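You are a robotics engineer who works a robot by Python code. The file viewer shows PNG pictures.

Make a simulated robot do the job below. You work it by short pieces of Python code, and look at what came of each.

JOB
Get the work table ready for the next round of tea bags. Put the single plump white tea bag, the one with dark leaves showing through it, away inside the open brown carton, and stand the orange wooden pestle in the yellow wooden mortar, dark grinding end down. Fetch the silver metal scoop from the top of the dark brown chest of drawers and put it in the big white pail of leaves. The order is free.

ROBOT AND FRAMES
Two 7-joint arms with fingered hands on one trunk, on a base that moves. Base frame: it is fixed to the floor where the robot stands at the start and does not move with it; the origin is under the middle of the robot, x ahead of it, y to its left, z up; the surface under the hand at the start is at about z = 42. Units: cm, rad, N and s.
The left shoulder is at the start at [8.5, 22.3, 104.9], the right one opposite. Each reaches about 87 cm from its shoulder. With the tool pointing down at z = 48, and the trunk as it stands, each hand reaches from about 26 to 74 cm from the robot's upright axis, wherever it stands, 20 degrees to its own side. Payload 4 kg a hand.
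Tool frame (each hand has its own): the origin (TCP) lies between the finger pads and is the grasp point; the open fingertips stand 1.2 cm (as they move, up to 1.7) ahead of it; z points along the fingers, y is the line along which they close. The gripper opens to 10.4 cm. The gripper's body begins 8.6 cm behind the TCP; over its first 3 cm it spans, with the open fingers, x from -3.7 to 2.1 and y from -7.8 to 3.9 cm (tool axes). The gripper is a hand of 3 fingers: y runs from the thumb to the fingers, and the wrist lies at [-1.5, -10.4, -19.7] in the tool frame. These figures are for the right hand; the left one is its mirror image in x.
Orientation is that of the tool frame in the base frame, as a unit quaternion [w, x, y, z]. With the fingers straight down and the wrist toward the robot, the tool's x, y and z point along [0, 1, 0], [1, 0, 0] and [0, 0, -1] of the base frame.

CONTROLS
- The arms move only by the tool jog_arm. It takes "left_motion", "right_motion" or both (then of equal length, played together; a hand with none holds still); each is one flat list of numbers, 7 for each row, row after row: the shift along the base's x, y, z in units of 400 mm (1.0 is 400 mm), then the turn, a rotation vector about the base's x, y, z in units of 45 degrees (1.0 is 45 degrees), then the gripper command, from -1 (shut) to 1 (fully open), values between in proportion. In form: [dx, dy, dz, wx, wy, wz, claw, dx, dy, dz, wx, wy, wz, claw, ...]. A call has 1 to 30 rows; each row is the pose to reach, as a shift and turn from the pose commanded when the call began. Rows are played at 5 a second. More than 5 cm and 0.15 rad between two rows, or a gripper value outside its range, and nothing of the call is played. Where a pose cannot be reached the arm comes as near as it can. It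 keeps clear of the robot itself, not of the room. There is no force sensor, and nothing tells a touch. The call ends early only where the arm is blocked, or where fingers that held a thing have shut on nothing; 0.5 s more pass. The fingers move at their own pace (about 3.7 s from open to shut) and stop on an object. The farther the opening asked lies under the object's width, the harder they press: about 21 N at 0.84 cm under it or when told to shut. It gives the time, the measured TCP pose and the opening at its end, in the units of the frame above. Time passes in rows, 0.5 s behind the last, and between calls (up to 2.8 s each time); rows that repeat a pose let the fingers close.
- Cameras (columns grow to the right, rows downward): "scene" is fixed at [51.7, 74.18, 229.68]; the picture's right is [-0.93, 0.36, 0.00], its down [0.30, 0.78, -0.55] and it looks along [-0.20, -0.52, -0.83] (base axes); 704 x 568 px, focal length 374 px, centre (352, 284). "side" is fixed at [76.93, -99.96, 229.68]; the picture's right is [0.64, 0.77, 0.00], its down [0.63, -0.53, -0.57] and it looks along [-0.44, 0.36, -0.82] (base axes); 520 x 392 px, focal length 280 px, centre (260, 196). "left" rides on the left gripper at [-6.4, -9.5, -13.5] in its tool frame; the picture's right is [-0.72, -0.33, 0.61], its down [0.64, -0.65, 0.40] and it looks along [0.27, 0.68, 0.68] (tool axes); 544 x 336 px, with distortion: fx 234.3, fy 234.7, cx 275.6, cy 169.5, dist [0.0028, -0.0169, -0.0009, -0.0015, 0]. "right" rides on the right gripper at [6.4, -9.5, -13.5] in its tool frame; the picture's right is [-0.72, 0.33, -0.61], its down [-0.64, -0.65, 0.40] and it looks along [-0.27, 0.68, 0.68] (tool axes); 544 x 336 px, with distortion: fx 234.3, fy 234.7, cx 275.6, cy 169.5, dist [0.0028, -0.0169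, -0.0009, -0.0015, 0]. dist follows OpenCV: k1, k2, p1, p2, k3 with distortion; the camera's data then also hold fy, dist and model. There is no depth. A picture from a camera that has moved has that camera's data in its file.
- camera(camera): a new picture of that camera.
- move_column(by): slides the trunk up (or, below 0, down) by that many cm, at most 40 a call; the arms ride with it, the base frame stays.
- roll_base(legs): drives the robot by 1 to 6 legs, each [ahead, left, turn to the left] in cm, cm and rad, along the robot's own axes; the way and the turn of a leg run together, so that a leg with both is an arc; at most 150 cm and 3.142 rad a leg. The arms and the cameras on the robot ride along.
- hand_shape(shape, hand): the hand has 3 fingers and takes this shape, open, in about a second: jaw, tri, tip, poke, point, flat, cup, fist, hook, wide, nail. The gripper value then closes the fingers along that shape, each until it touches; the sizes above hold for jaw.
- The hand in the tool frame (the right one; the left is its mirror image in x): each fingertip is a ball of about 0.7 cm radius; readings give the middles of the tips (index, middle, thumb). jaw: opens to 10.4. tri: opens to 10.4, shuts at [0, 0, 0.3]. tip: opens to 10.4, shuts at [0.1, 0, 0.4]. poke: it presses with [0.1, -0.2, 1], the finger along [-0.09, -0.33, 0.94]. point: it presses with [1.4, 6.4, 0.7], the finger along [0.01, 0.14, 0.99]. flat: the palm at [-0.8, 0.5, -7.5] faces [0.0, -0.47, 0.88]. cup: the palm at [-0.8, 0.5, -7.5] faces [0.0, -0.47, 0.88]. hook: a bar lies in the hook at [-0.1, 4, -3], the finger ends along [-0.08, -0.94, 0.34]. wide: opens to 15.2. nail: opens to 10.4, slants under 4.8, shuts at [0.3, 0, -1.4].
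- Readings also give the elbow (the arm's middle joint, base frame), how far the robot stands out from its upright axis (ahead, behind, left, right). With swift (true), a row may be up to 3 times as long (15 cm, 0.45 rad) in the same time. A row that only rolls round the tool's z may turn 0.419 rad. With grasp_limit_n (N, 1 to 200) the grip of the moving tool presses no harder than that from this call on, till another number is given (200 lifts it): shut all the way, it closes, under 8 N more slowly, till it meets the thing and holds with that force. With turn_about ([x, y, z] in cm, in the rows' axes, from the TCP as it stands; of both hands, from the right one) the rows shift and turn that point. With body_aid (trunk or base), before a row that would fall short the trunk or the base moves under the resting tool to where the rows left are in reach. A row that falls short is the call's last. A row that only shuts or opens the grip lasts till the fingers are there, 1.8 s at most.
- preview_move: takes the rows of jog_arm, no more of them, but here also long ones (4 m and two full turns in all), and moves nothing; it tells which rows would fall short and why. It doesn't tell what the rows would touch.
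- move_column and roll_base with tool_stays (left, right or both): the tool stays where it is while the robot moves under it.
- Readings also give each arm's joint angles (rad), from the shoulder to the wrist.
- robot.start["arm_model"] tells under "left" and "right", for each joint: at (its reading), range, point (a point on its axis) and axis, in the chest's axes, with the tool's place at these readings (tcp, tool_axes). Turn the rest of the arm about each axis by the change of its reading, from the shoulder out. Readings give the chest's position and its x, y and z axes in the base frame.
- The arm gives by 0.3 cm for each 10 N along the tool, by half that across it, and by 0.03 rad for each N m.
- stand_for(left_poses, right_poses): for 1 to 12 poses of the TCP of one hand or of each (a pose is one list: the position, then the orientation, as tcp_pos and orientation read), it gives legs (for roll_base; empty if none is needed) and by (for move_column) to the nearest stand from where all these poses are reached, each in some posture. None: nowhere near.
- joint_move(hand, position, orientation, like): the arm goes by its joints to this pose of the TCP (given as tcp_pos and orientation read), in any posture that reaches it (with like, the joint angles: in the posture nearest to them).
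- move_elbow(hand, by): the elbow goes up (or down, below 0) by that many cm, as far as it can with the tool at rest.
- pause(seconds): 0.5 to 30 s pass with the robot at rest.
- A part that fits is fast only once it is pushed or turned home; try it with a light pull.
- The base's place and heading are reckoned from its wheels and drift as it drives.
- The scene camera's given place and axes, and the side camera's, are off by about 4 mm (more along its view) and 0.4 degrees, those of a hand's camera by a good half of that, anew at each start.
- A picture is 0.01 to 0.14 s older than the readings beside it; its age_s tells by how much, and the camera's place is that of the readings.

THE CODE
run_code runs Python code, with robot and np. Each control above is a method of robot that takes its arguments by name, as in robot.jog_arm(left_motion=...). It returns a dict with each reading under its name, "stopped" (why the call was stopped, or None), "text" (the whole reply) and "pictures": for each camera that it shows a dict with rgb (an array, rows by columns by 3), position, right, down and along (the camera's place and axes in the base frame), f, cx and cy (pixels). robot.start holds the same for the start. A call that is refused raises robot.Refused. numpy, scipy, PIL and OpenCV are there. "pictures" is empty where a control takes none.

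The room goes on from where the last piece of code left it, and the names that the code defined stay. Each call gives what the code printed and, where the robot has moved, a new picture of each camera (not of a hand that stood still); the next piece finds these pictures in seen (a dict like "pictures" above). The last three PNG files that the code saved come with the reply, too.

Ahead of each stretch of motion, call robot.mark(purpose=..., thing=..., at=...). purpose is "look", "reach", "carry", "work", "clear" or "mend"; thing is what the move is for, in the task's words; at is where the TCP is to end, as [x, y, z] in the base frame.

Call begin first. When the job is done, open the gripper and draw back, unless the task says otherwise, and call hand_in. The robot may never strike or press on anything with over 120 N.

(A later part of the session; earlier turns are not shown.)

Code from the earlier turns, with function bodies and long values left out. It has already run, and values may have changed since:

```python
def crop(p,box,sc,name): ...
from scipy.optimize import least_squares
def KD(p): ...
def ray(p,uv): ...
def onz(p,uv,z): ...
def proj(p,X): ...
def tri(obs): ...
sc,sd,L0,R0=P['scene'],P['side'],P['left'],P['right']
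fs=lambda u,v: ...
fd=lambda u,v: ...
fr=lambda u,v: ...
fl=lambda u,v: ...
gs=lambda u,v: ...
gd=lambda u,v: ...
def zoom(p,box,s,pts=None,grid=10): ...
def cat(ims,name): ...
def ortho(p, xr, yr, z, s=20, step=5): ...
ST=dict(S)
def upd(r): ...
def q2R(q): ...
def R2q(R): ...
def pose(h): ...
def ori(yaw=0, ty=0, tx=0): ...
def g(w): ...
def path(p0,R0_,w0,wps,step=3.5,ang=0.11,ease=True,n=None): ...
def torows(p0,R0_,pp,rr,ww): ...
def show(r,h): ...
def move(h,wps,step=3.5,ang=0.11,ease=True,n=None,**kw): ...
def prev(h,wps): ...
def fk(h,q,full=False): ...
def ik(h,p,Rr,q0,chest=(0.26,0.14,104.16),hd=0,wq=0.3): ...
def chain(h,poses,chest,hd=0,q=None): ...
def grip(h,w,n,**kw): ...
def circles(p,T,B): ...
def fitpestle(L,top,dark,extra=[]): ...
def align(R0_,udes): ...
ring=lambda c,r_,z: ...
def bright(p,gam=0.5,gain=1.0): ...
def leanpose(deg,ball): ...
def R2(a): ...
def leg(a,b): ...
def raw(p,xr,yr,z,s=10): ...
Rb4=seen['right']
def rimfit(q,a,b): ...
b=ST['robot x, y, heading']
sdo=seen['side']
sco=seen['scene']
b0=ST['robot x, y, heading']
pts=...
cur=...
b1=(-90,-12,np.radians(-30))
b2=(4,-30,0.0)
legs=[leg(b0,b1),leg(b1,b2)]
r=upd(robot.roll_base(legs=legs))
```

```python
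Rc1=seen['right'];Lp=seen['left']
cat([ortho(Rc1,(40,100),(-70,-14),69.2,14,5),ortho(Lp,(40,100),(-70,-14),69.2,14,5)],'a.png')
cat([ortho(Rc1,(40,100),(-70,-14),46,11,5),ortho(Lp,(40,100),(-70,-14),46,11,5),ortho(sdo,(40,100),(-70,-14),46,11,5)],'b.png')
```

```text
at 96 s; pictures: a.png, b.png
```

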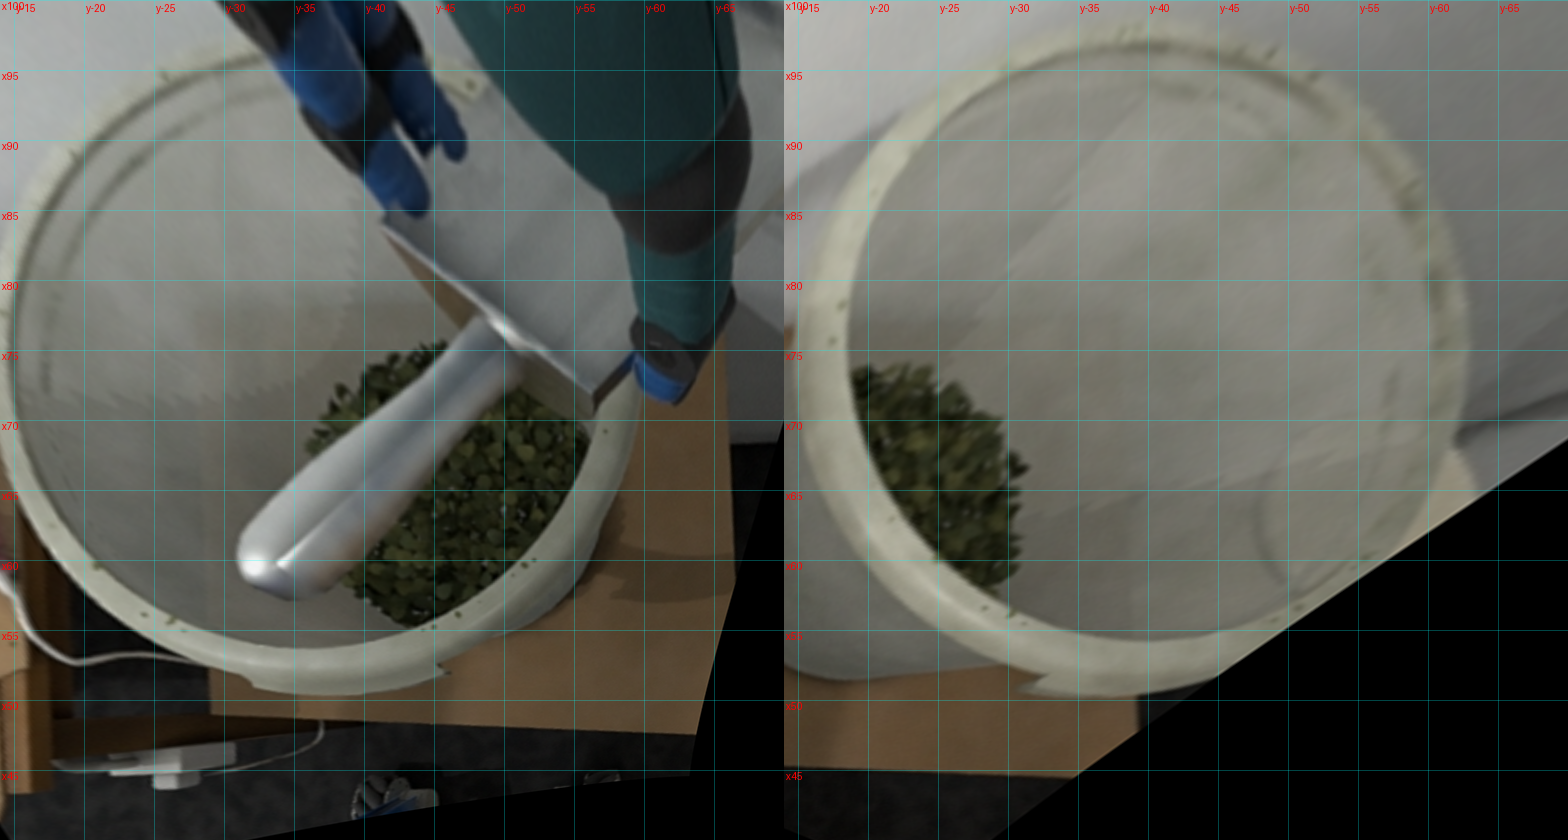

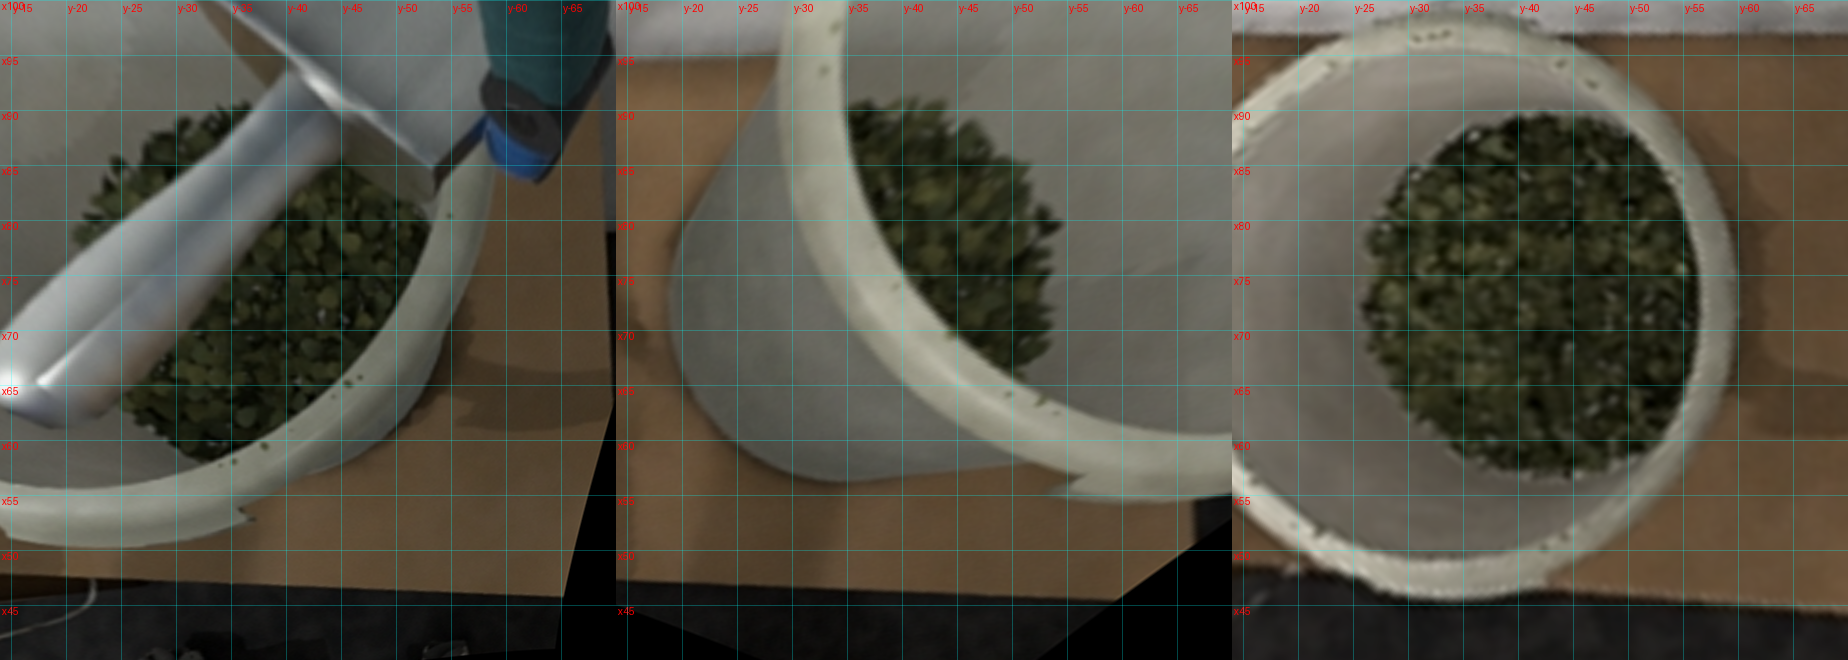

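```python
Rq=ori(40,0,-17); fin=np.array([71.5,-37.0,50.5])
th2=np.radians(np.arange(0,360,3)); RIM=np.c_[74.1+21*np.cos(th2),-37.4+21*np.sin(th2),np.full(len(th2),70)]
def clr(e,w):
    s=np.linspace(0,1,40)[:,None]; L=e+(w-e)*s; return np.linalg.norm(L[:,None]-RIM[None],axis=2).min()-1
q=np.array(ST['right_joint angles'])
wp=[((68.5,-41,80),ori(46,0,-7),0),((71.3,-37.2,64),ori(41,0,-15),0)]
for a,b in [(w[0],w[1]) for w in wp]+[(fin,Rq)]:
    q,e,pts_=ik('right',a,b,q,ST['chest position'],ST['robot x, y, heading'][2]); print(q,e,pts_[3],pts_[5],'axis-rim',clr(pts_[3],pts_[5]))
rp=prev('right',wp+[(fin,Rq,0),(fin-[0,0,1.5],Rq,0)])
robot.mark(purpose='carry',thing='silver metal scoop',at=list(map(float,fin)))
if 'every row' in prev('right',wp)['text']: r=move('right',wp,step=3.0)
```

```text
[ 0.93  0.76 -0.68  1.55  1.17 -1.31 -0.02] 0.0012678013593746108 [ 39.94 -67.8   93.72] [ 64.05 -47.78 100.85] axis-rim 27.62317266136049
[ 0.95  0.46 -0.88  1.05  1.03 -1.11 -0.07] 0.001631843021570551 [ 41.76 -58.95  89.74] [ 68.53 -41.61  85.76] axis-rim 16.386010240904252
[ 1.03  0.08 -0.95  0.19  1.26 -0.76 -0.52] 1.2401223668063726 [ 41.67 -46.47  88.92] [ 68.8  -40.94  72.59] axis-rim 8.811853269711218
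right hand would fall short: row 3, 4 (row 3: the arm is stretched; short by 0.7 cm and 0.0 rad; the last pose is in reach with the trunk moved by -15.0 cm; with body_aid the robot looks for a place from which the rows are in reach)
right fingertips at the last pose, as now bent (base frame): [[74.0, -34.2, 47.6], [75.1, -35.3, 47.5], [68.5, -39.5, 50.0]]
every row is in reach
right fingertips at the last pose, as now bent (base frame): [[73.8, -34.3, 62.7], [74.9, -35.4, 62.7], [68.3, -39.7, 64.9]]
rows 16
stopped None t 99.8
  tcp_pos [71.46, -37.25, 63.98]
  orientation [-0.055, 0.411, 0.902, -0.119]
  width 6.48
  fingertips [[0.61, 3.87, 0.35], [-0.98, 4.03, 0.46], [0.09, -4.08, 0.35]]
  joint angles [0.929, 0.442, -0.826, 1.065, 0.983, -1.145, -0.08]
  elbow [41.13, -58.89, 88.94]
  base [5.43, -29.85, 0.026] chest [5.58, -29.82, 104.12] out [73.0, 33.1, 60.5, 37.6]
at 100 s; pictures: scene, right, side
```

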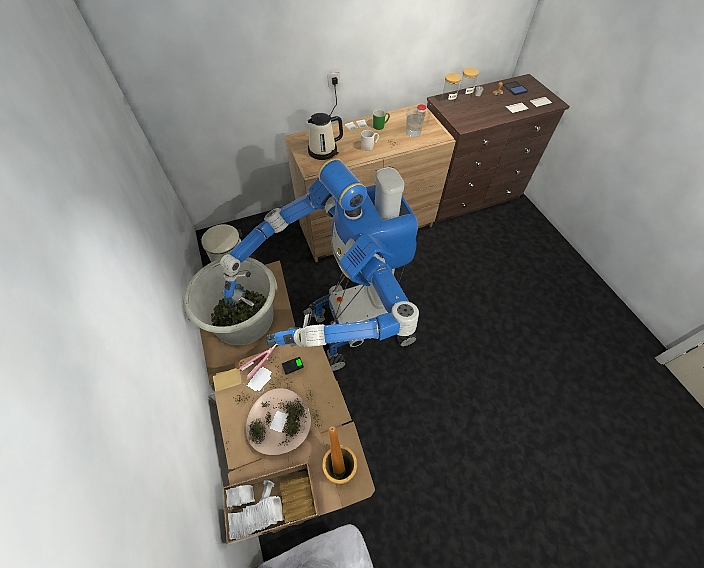

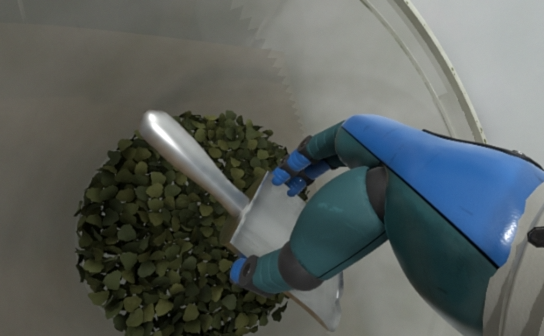

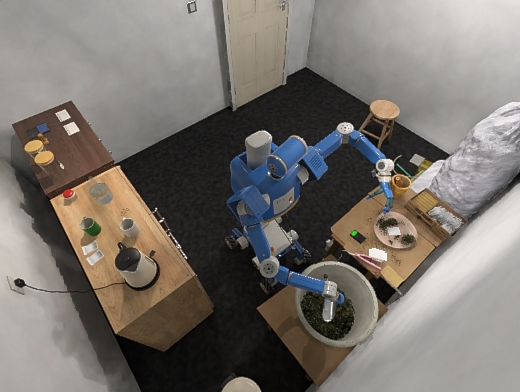

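```python
Rc2=seen['right']
for xr,yr in[((64,72),(-42,-34)),((72,80),(-46,-40)),((62,67),(-38,-30))]:
    c=[(z,round(float((raw(Rc1,xr,yr,z)*raw(Rc2,xr,yr,z)).mean()),2)) for z in np.arange(43,54,0.5).tolist()]; print(xr,yr,sorted(c,key=lambda t:-t[1])[:4])
cat([ortho(Rc1,(52,96),(-60,-16),47,18,5),ortho(Rc2,(52,96),(-60,-16),47,18,5)],'a.png')
for fin,Rq in[(np.array([70.5,-37.5,50.5]),ori(38,0,-10)),(np.array([70,-38,49.5]),ori(38,0,-10))]:
    q,e,pts_=ik('right',fin,Rq,np.array(ST['right_joint angles']),ST['chest position'],ST['robot x, y, heading'][2]); print(q,e,pts_[3],pts_[5],'axis-rim',clr(pts_[3],pts_[5]))
    rp=prev('right',[(fin,Rq,0)])
```

```text
(64, 72) (-42, -34) [(45.5, 0.54), (46.0, 0.51), (45.0, 0.44), (46.5, 0.35)]
(72, 80) (-46, -40) [(53.5, 0.19), (47.5, 0.17), (53.0, 0.17), (47.0, 0.16)]
(62, 67) (-38, -30) [(45.5, 0.84), (46.0, 0.78), (45.0, 0.76), (46.5, 0.61)]
[ 0.81  0.29 -0.86  0.72  0.97 -0.76 -0.23] 0.002543288792706256 [ 39.07 -54.97  84.46] [ 66.02 -42.91  71.74] axis-rim 5.074223083715481
every row is in reach
right fingertips at the last pose, as now bent (base frame): [[73.1, -34.6, 49.5], [74.1, -35.8, 49.5], [67.2, -39.8, 51.0]]
[ 0.79  0.29 -0.86  0.72  0.98 -0.74 -0.24] 0.002673395341369076 [ 38.7  -55.12  84.04] [ 65.52 -43.41  70.74] axis-rim 4.075804424407243
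every row is in reach
right fingertips at the last pose, as now bent (base frame): [[72.6, -35.1, 48.5], [73.6, -36.3, 48.5], [66.7, -40.3, 50.0]]
at 100 s; pictures: scene, side, a.png
```

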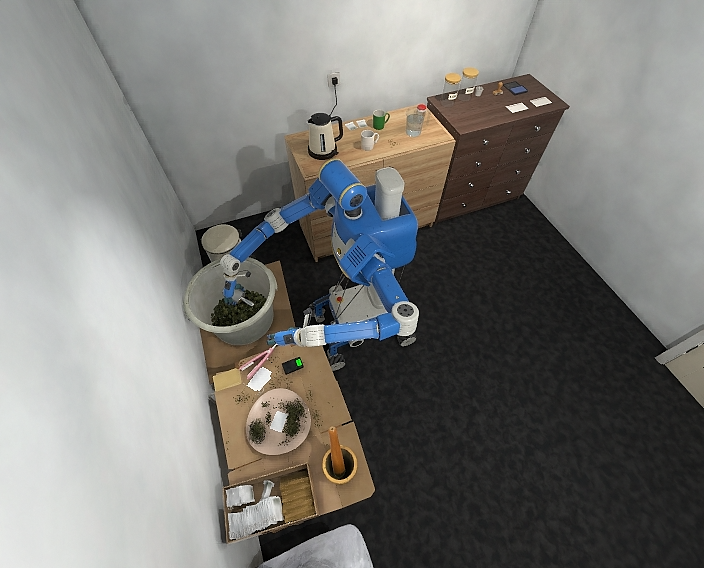

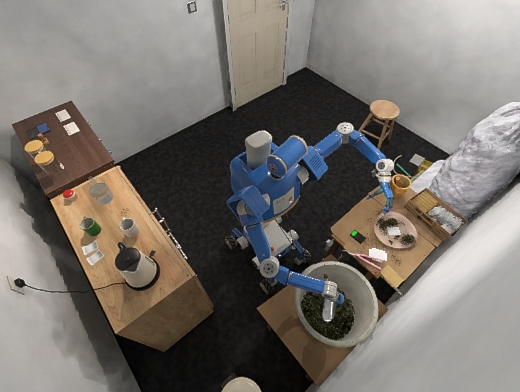

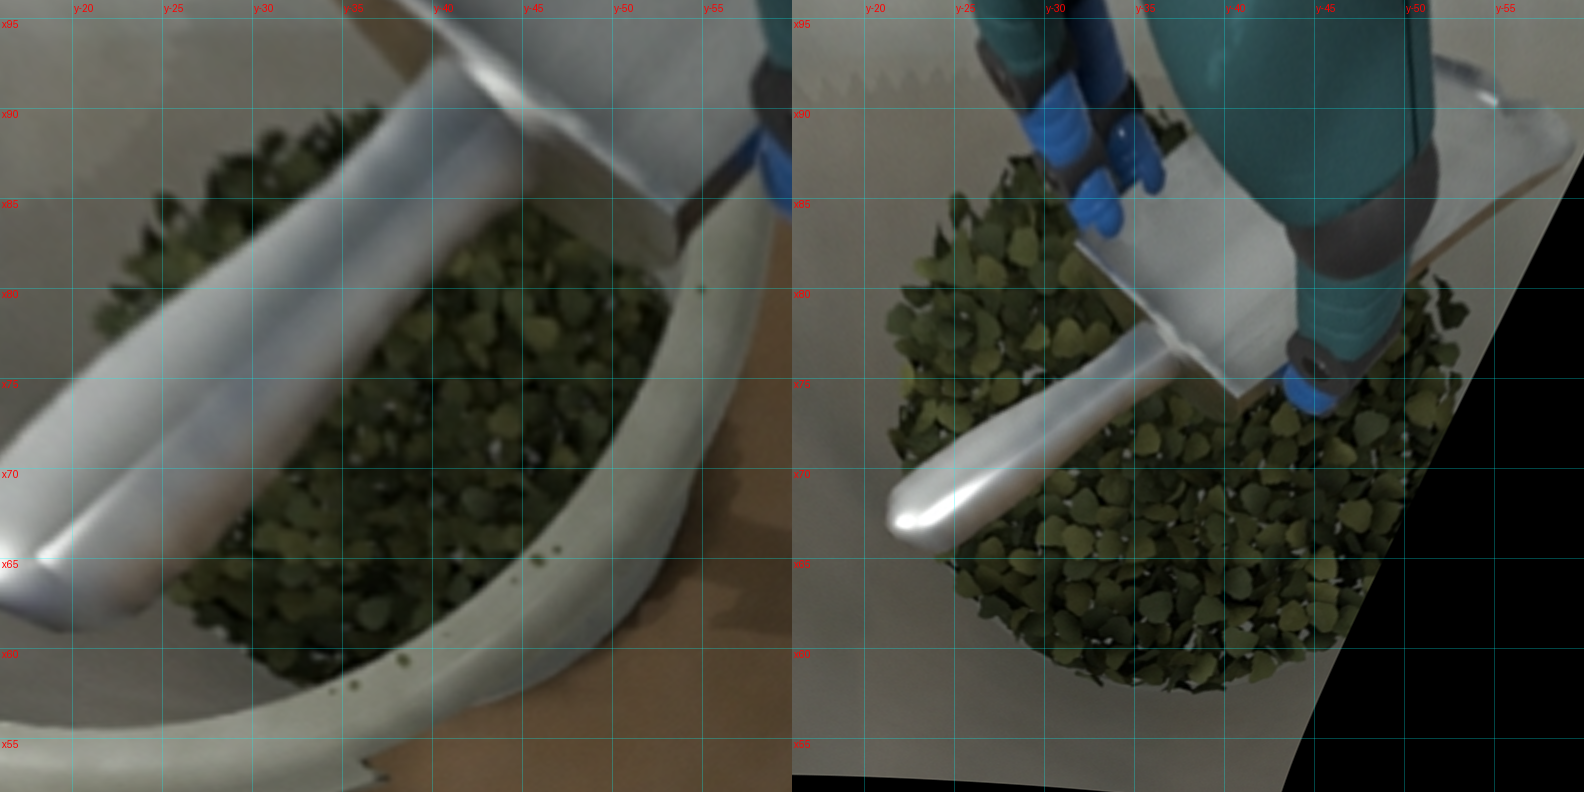

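```python
q0=np.array(ST['right_joint angles']);ch=np.array(ST['chest position']);hd=ST['robot x, y, heading'][2]
res=[]
for dz in(0,-6):
  for x in(67,68.5,70,71.5,73):
    for y in(-37,-40):
      for tx in(-17,-25,-32):
        Rq=ori(35,0,tx); fin=np.array([x,y,49.8])
        q,e,pts_=ik('right',fin,Rq,q0,ch+[0,0,dz],hd)
        if e<0.05 and q[3]>0.42: res.append((round(clr(pts_[4],pts_[5]),1),dz,x,y,tx,round(q[3],2),pts_[3].round(0).tolist(),pts_[5].round(0).tolist()))
for dz in(0,-6):
    for t in sorted([t for t in res if t[1]==dz],reverse=True)[:8]: print([float(a) if not isinstance(a,list) else a for a in t])
cat([zoom(robot.camera(camera='left')['pictures']['left'],(330,0,544,280),4,grid=20),zoom(seen['scene'],(180,190,330,350),6,grid=20)],'a.png')
```

```text
[6.3, 0.0, 67.0, -37.0, -25.0, 0.55, [40.0, -51.0, 86.0], [67.0, -39.0, 72.0]]
[5.9, 0.0, 70.0, -37.0, -17.0, 0.5, [40.0, -51.0, 86.0], [67.0, -41.0, 72.0]]
[5.6, 0.0, 67.0, -40.0, -25.0, 0.63, [40.0, -53.0, 86.0], [67.0, -42.0, 72.0]]
[5.2, 0.0, 70.0, -40.0, -17.0, 0.58, [40.0, -53.0, 86.0], [67.0, -44.0, 72.0]]
[4.9, 0.0, 68.5, -37.0, -17.0, 0.69, [40.0, -53.0, 85.0], [66.0, -41.0, 72.0]]
[4.3, 0.0, 68.5, -40.0, -17.0, 0.74, [39.0, -56.0, 85.0], [66.0, -44.0, 72.0]]
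[4.2, 0.0, 67.0, -37.0, -17.0, 0.82, [39.0, -55.0, 84.0], [64.0, -41.0, 72.0]]
[3.7, 0.0, 67.0, -40.0, -17.0, 0.87, [38.0, -58.0, 84.0], [64.0, -44.0, 72.0]]
[6.2, -6.0, 71.5, -40.0, -25.0, 0.46, [43.0, -51.0, 84.0], [71.0, -42.0, 72.0]]
[6.0, -6.0, 68.5, -40.0, -32.0, 0.54, [43.0, -51.0, 83.0], [71.0, -40.0, 72.0]]
[5.7, -6.0, 70.0, -37.0, -25.0, 0.6, [42.0, -51.0, 83.0], [70.0, -39.0, 72.0]]
[5.6, -6.0, 67.0, -37.0, -32.0, 0.65, [42.0, -51.0, 83.0], [69.0, -37.0, 72.0]]
[5.3, -6.0, 73.0, -37.0, -17.0, 0.56, [42.0, -52.0, 83.0], [70.0, -41.0, 72.0]]
[5.1, -6.0, 70.0, -40.0, -25.0, 0.67, [42.0, -54.0, 82.0], [70.0, -42.0, 72.0]]
[5.1, -6.0, 67.0, -40.0, -32.0, 0.72, [42.0, -54.0, 82.0], [69.0, -40.0, 72.0]]
[4.8, -6.0, 68.5, -37.0, -25.0, 0.76, [42.0, -54.0, 82.0], [68.0, -39.0, 72.0]]
at 100 s; pictures: a.png
```

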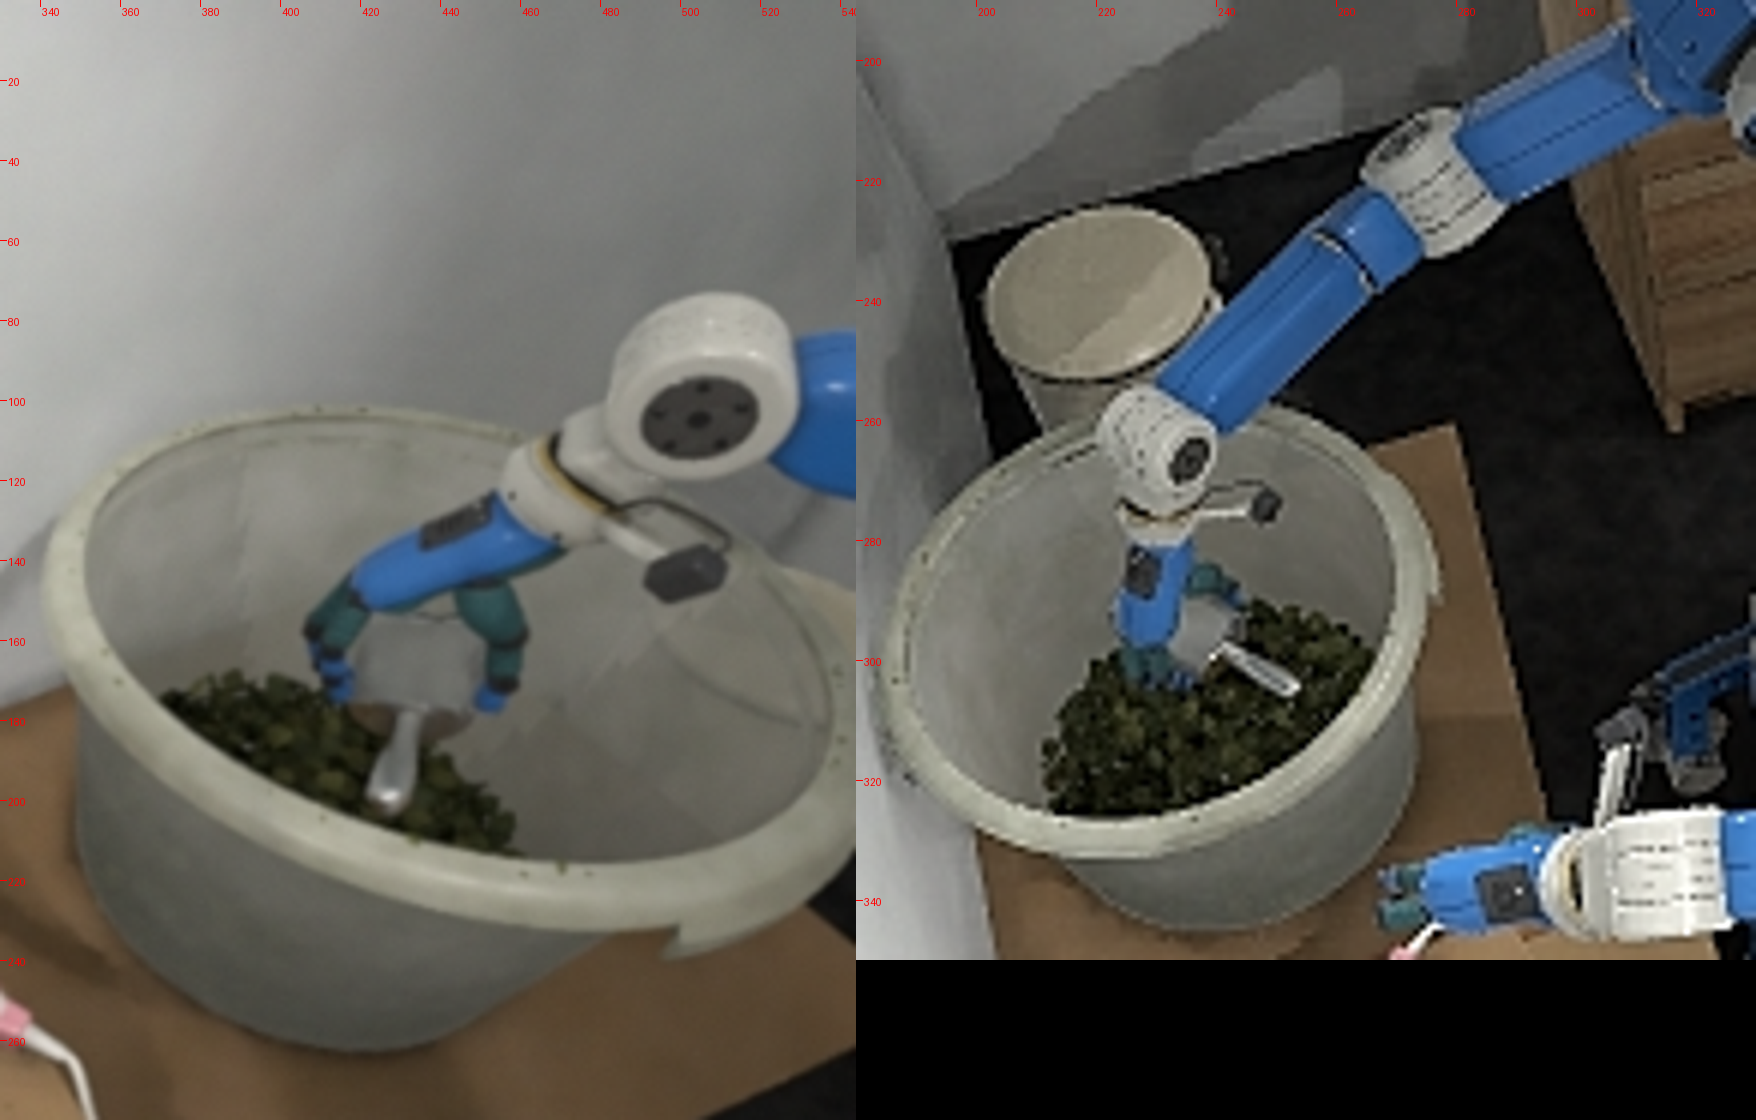

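```python
fin=np.array([69.2,-37.0,50.0]);Rq=ori(35,0,-20)
q,e,pts_=ik('right',fin,Rq,q0,ch,hd);print(q,e,clr(pts_[4],pts_[5]))
robot.mark(purpose='carry',thing='silver metal scoop',at=list(map(float,fin)))
wp=[((70.6,-37,55),ori(37,0,-19),0),(fin,Rq,0)]
if 'every row' in prev('right',wp)['text']: r=move('right',wp,step=1.9)
_,_,pp_=fk('right',ST['right_joint angles'],True); pp_=pp_@np.array(ST['chest axes'])+np.array(ST['chest position']); print('axis-rim',clr(pp_[4],pp_[5]))
Rc3=robot.camera(camera='right')['pictures']['right']
cat([zoom(robot.camera(camera='left')['pictures']['left'],(330,60,544,280),4,grid=20),zoom(Rc3,(100,80,400,336),3.4,grid=20)],'a.png')
```

```text
[ 0.92  0.17 -0.89  0.5   0.98 -0.88 -0.19] 0.00885019122336343 6.422167412326856
every row is in reach
right fingertips at the last pose, as now bent (base frame): [[71.7, -34.4, 48.4], [72.7, -35.6, 48.4], [65.9, -39.1, 51.2]]
rows 9
stopped None t 102.0
  tcp_pos [69.21, -36.87, 50.04]
  orientation [-0.079, 0.455, 0.873, -0.155]
  width 6.48
  fingertips [[0.61, 3.87, 0.35], [-0.98, 4.03, 0.46], [0.09, -4.08, 0.35]]
  joint angles [0.908, 0.171, -0.859, 0.522, 0.93, -0.89, -0.18]
  elbow [40.16, -50.91, 86.29]
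  base [5.43, -29.85, 0.026] chest [5.57, -29.79, 104.12] out [71.2, 33.1, 60.6, 30.0]
axis-rim 6.32446407700187
at 102 s; pictures: scene, right, side, a.png
```

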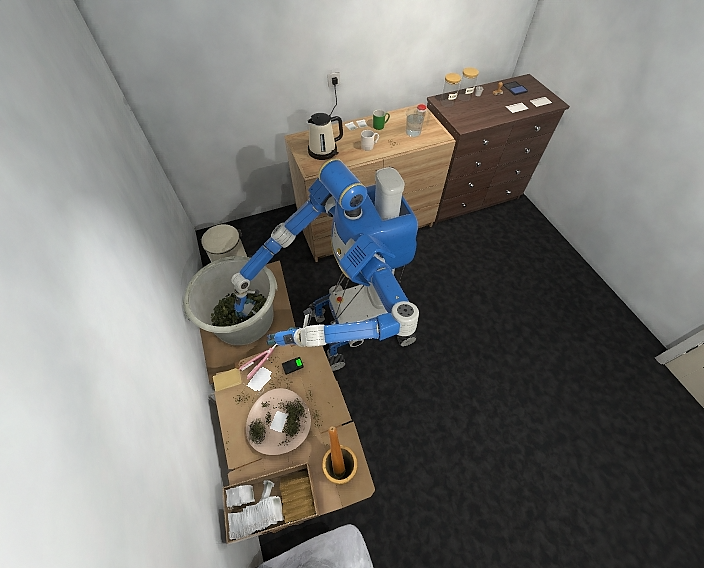

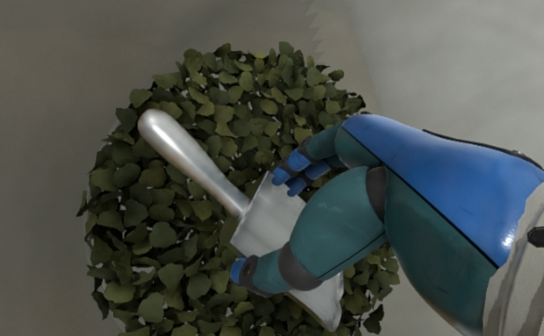

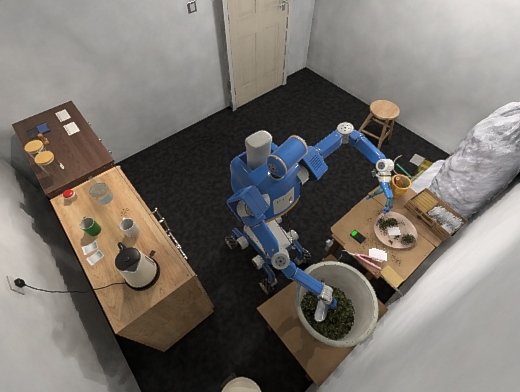

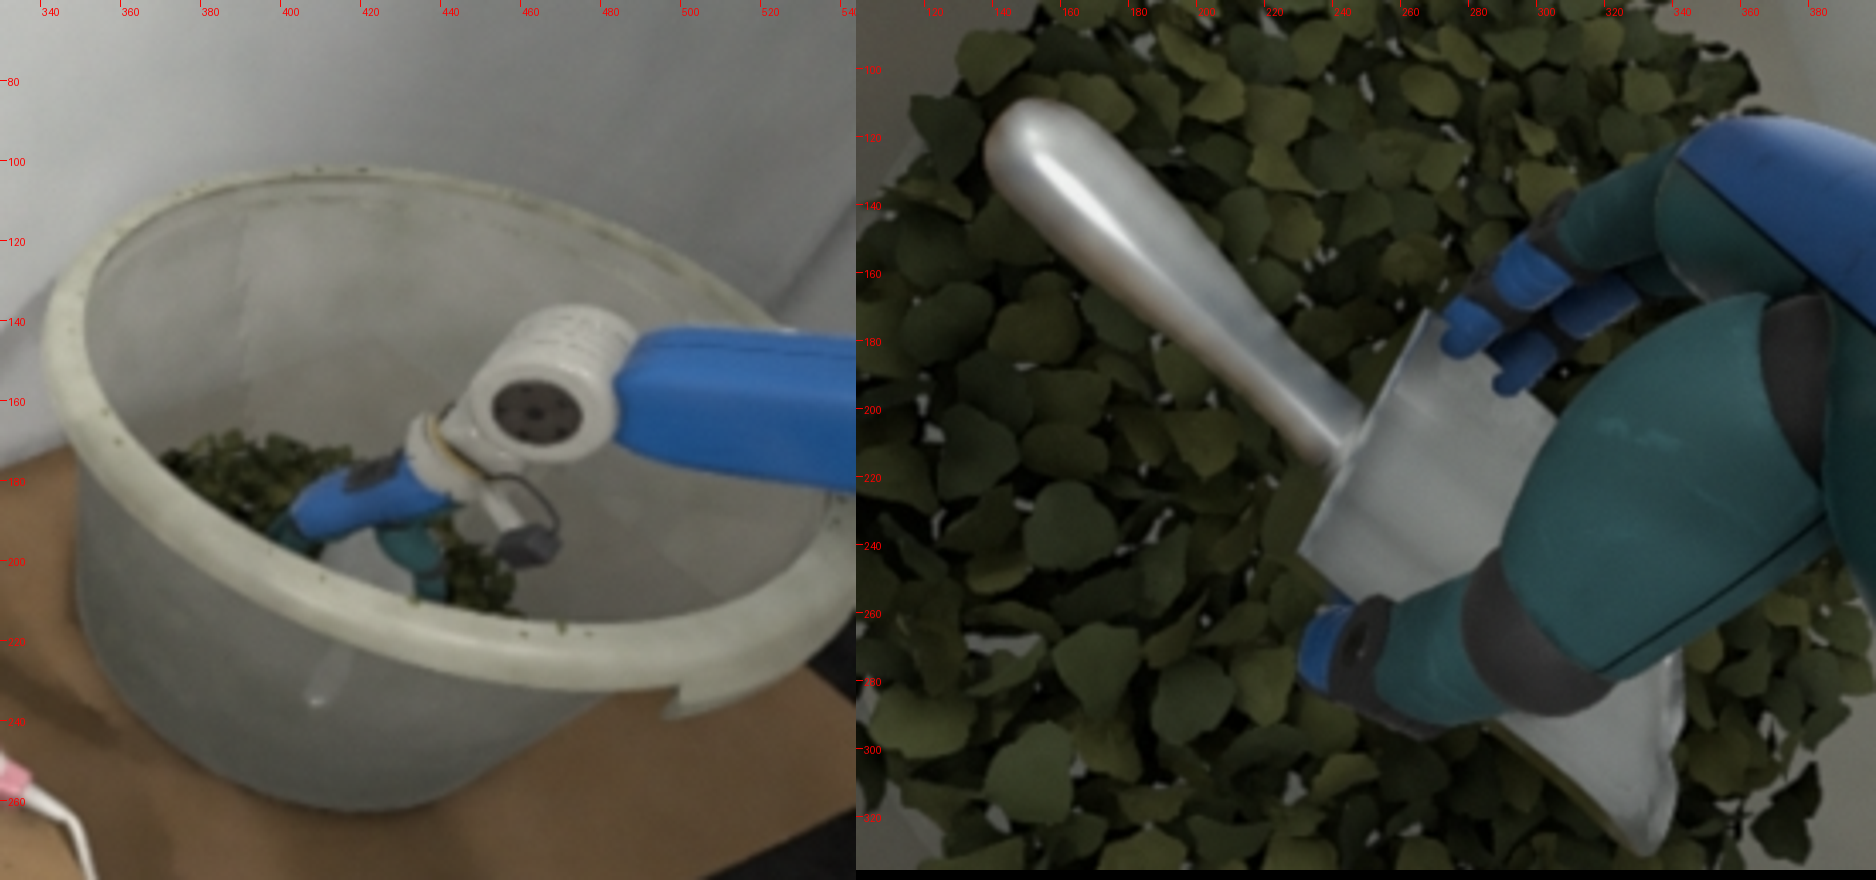

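```python
robot.mark(purpose='clear',thing='silver metal scoop',at=[64,-41,88])
r=grip('right',9.0,1)
r=move('right',[((70.8,-37,56),ori(36,0,-19),10.4),((70.5,-37.5,74),ori(32,0,-10),10.4),((64,-41,88),ori(28,0,0),10.4)],step=3.4)
scz=robot.camera(camera='scene')['pictures']['scene'];sdz=robot.camera(camera='side')['pictures']['side']
cat([zoom(sc,(180,250,390,555),3.6,grid=0),zoom(scz,(180,250,390,555),3.6,grid=0)],'a.png')
cat([zoom(sd,(0,90,220,350),3.6,grid=0),zoom(sdz,(0,90,220,350),3.6,grid=0)],'b.png')
```

```text
stopped None t 103.1
  tcp_pos [69.22, -36.89, 50.01]
  orientation [-0.079, 0.455, 0.873, -0.155]
  width 9.12
  fingertips [[0.62, 5.24, 0.37], [-1.13, 5.32, 0.4], [-0.03, -5.4, 0.28]]
  joint angles [0.908, 0.169, -0.857, 0.517, 0.93, -0.888, -0.182]
  elbow [40.12, -50.7, 86.29]
  base [5.43, -29.85, 0.026] chest [5.55, -29.79, 104.12] out [71.7, 33.1, 60.5, 30.0]
rows 14
stopped None t 106.4
  tcp_pos [63.78, -41.01, 88.06]
  orientation [0.002, 0.514, 0.858, -0.001]
  width 9.71
  fingertips [[0.74, 5.72, 0.34], [-1.09, 5.87, 0.34], [-0.06, -5.99, 0.12]]
  joint angles [0.883, 0.853, -0.552, 1.939, 0.998, -1.459, 0.494]
  elbow [37.78, -71.12, 94.92]
  base [5.43, -29.85, 0.026] chest [5.5, -29.89, 104.39] out [66.0, 33.1, 60.5, 49.5]
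at 107 s; pictures: scene, right, side, a.png, b.png
```

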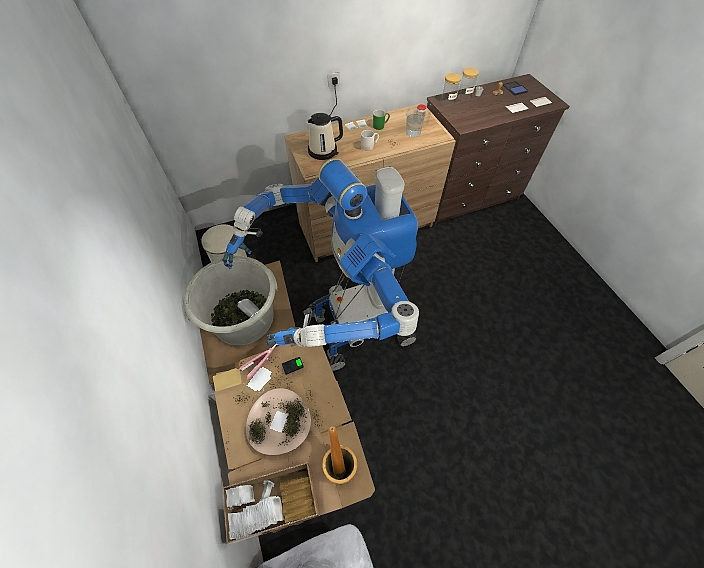

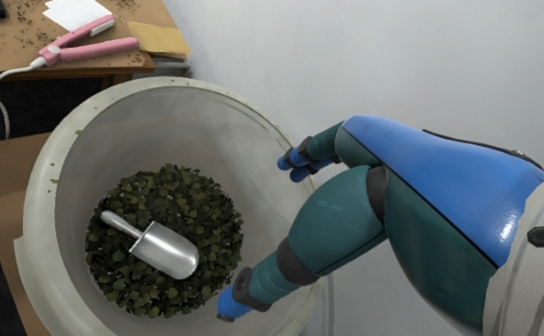

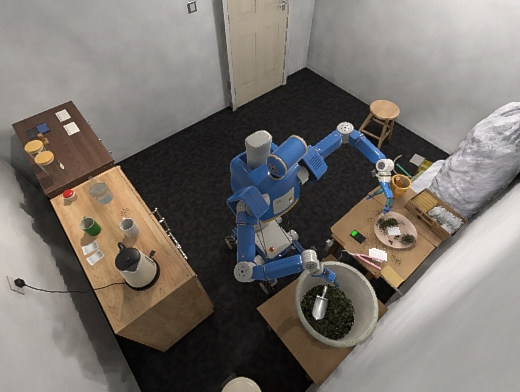

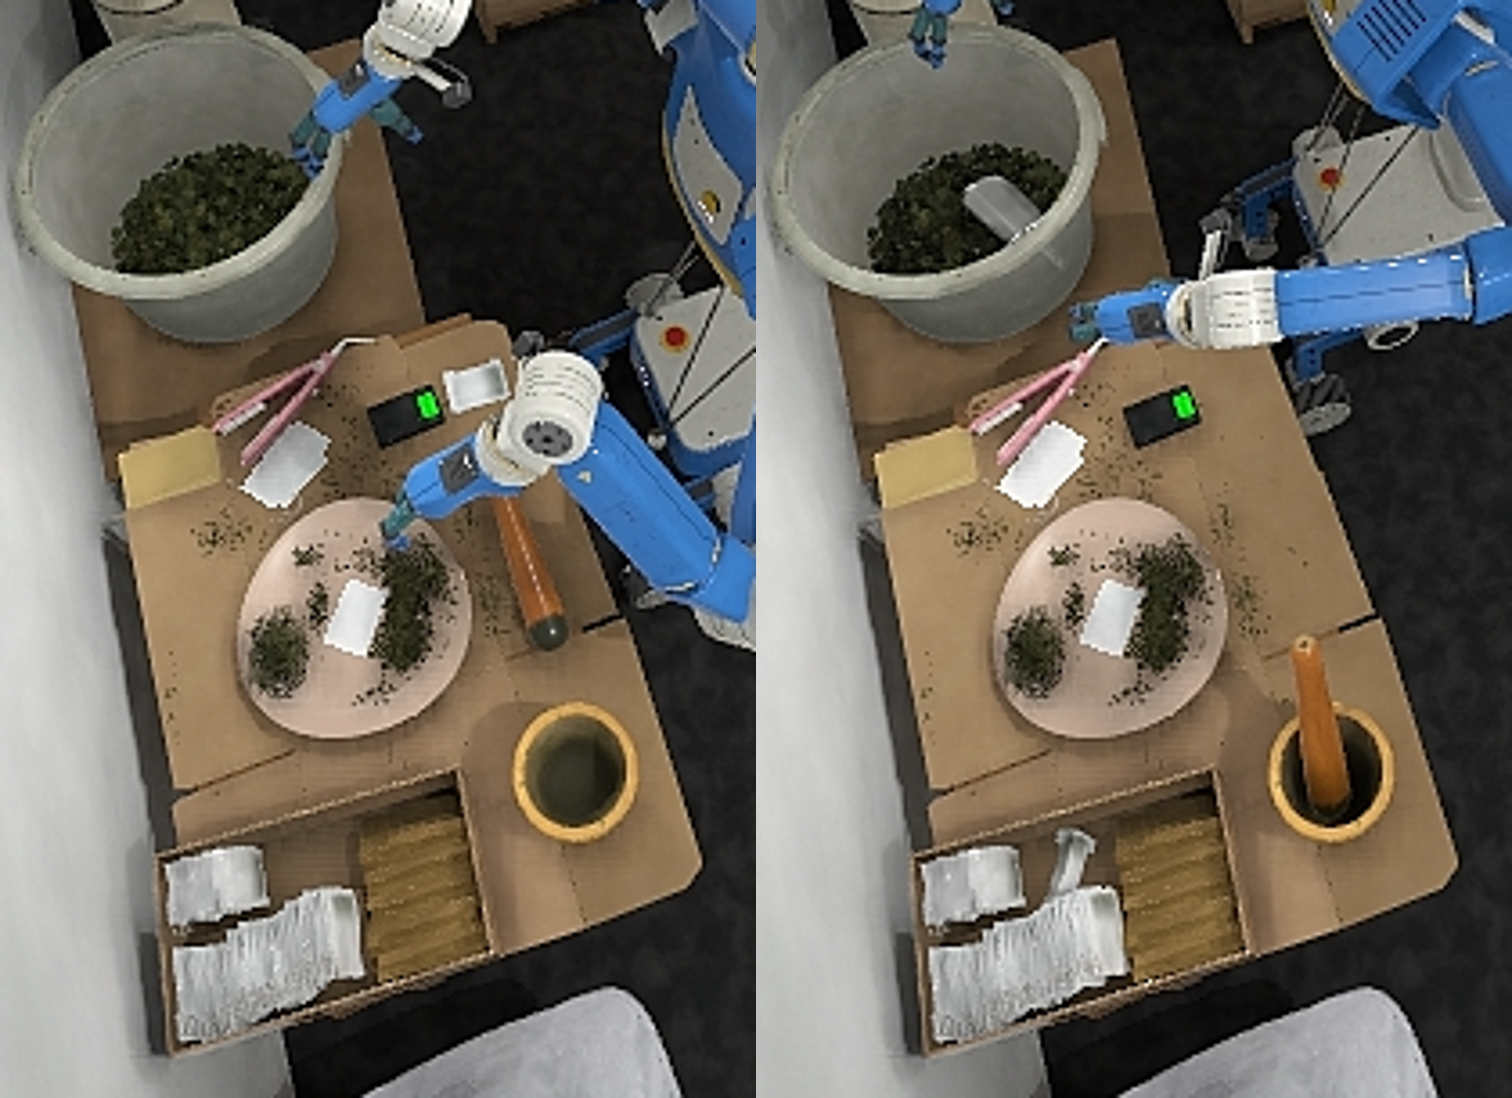

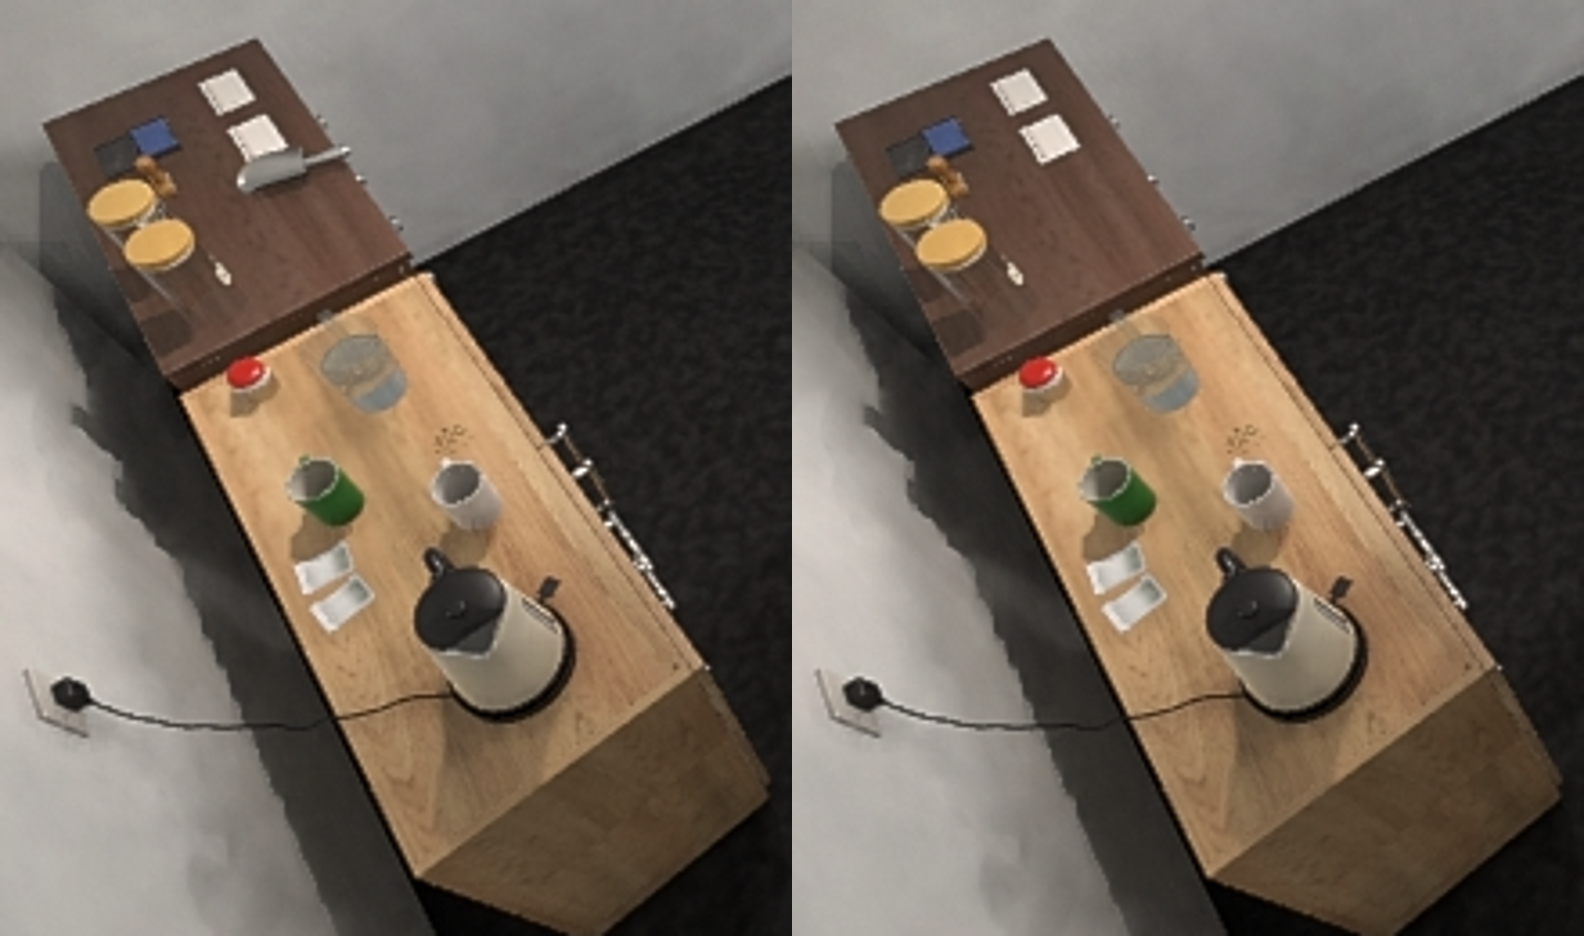

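Request:
hand_in()

```text
Handed in.
```

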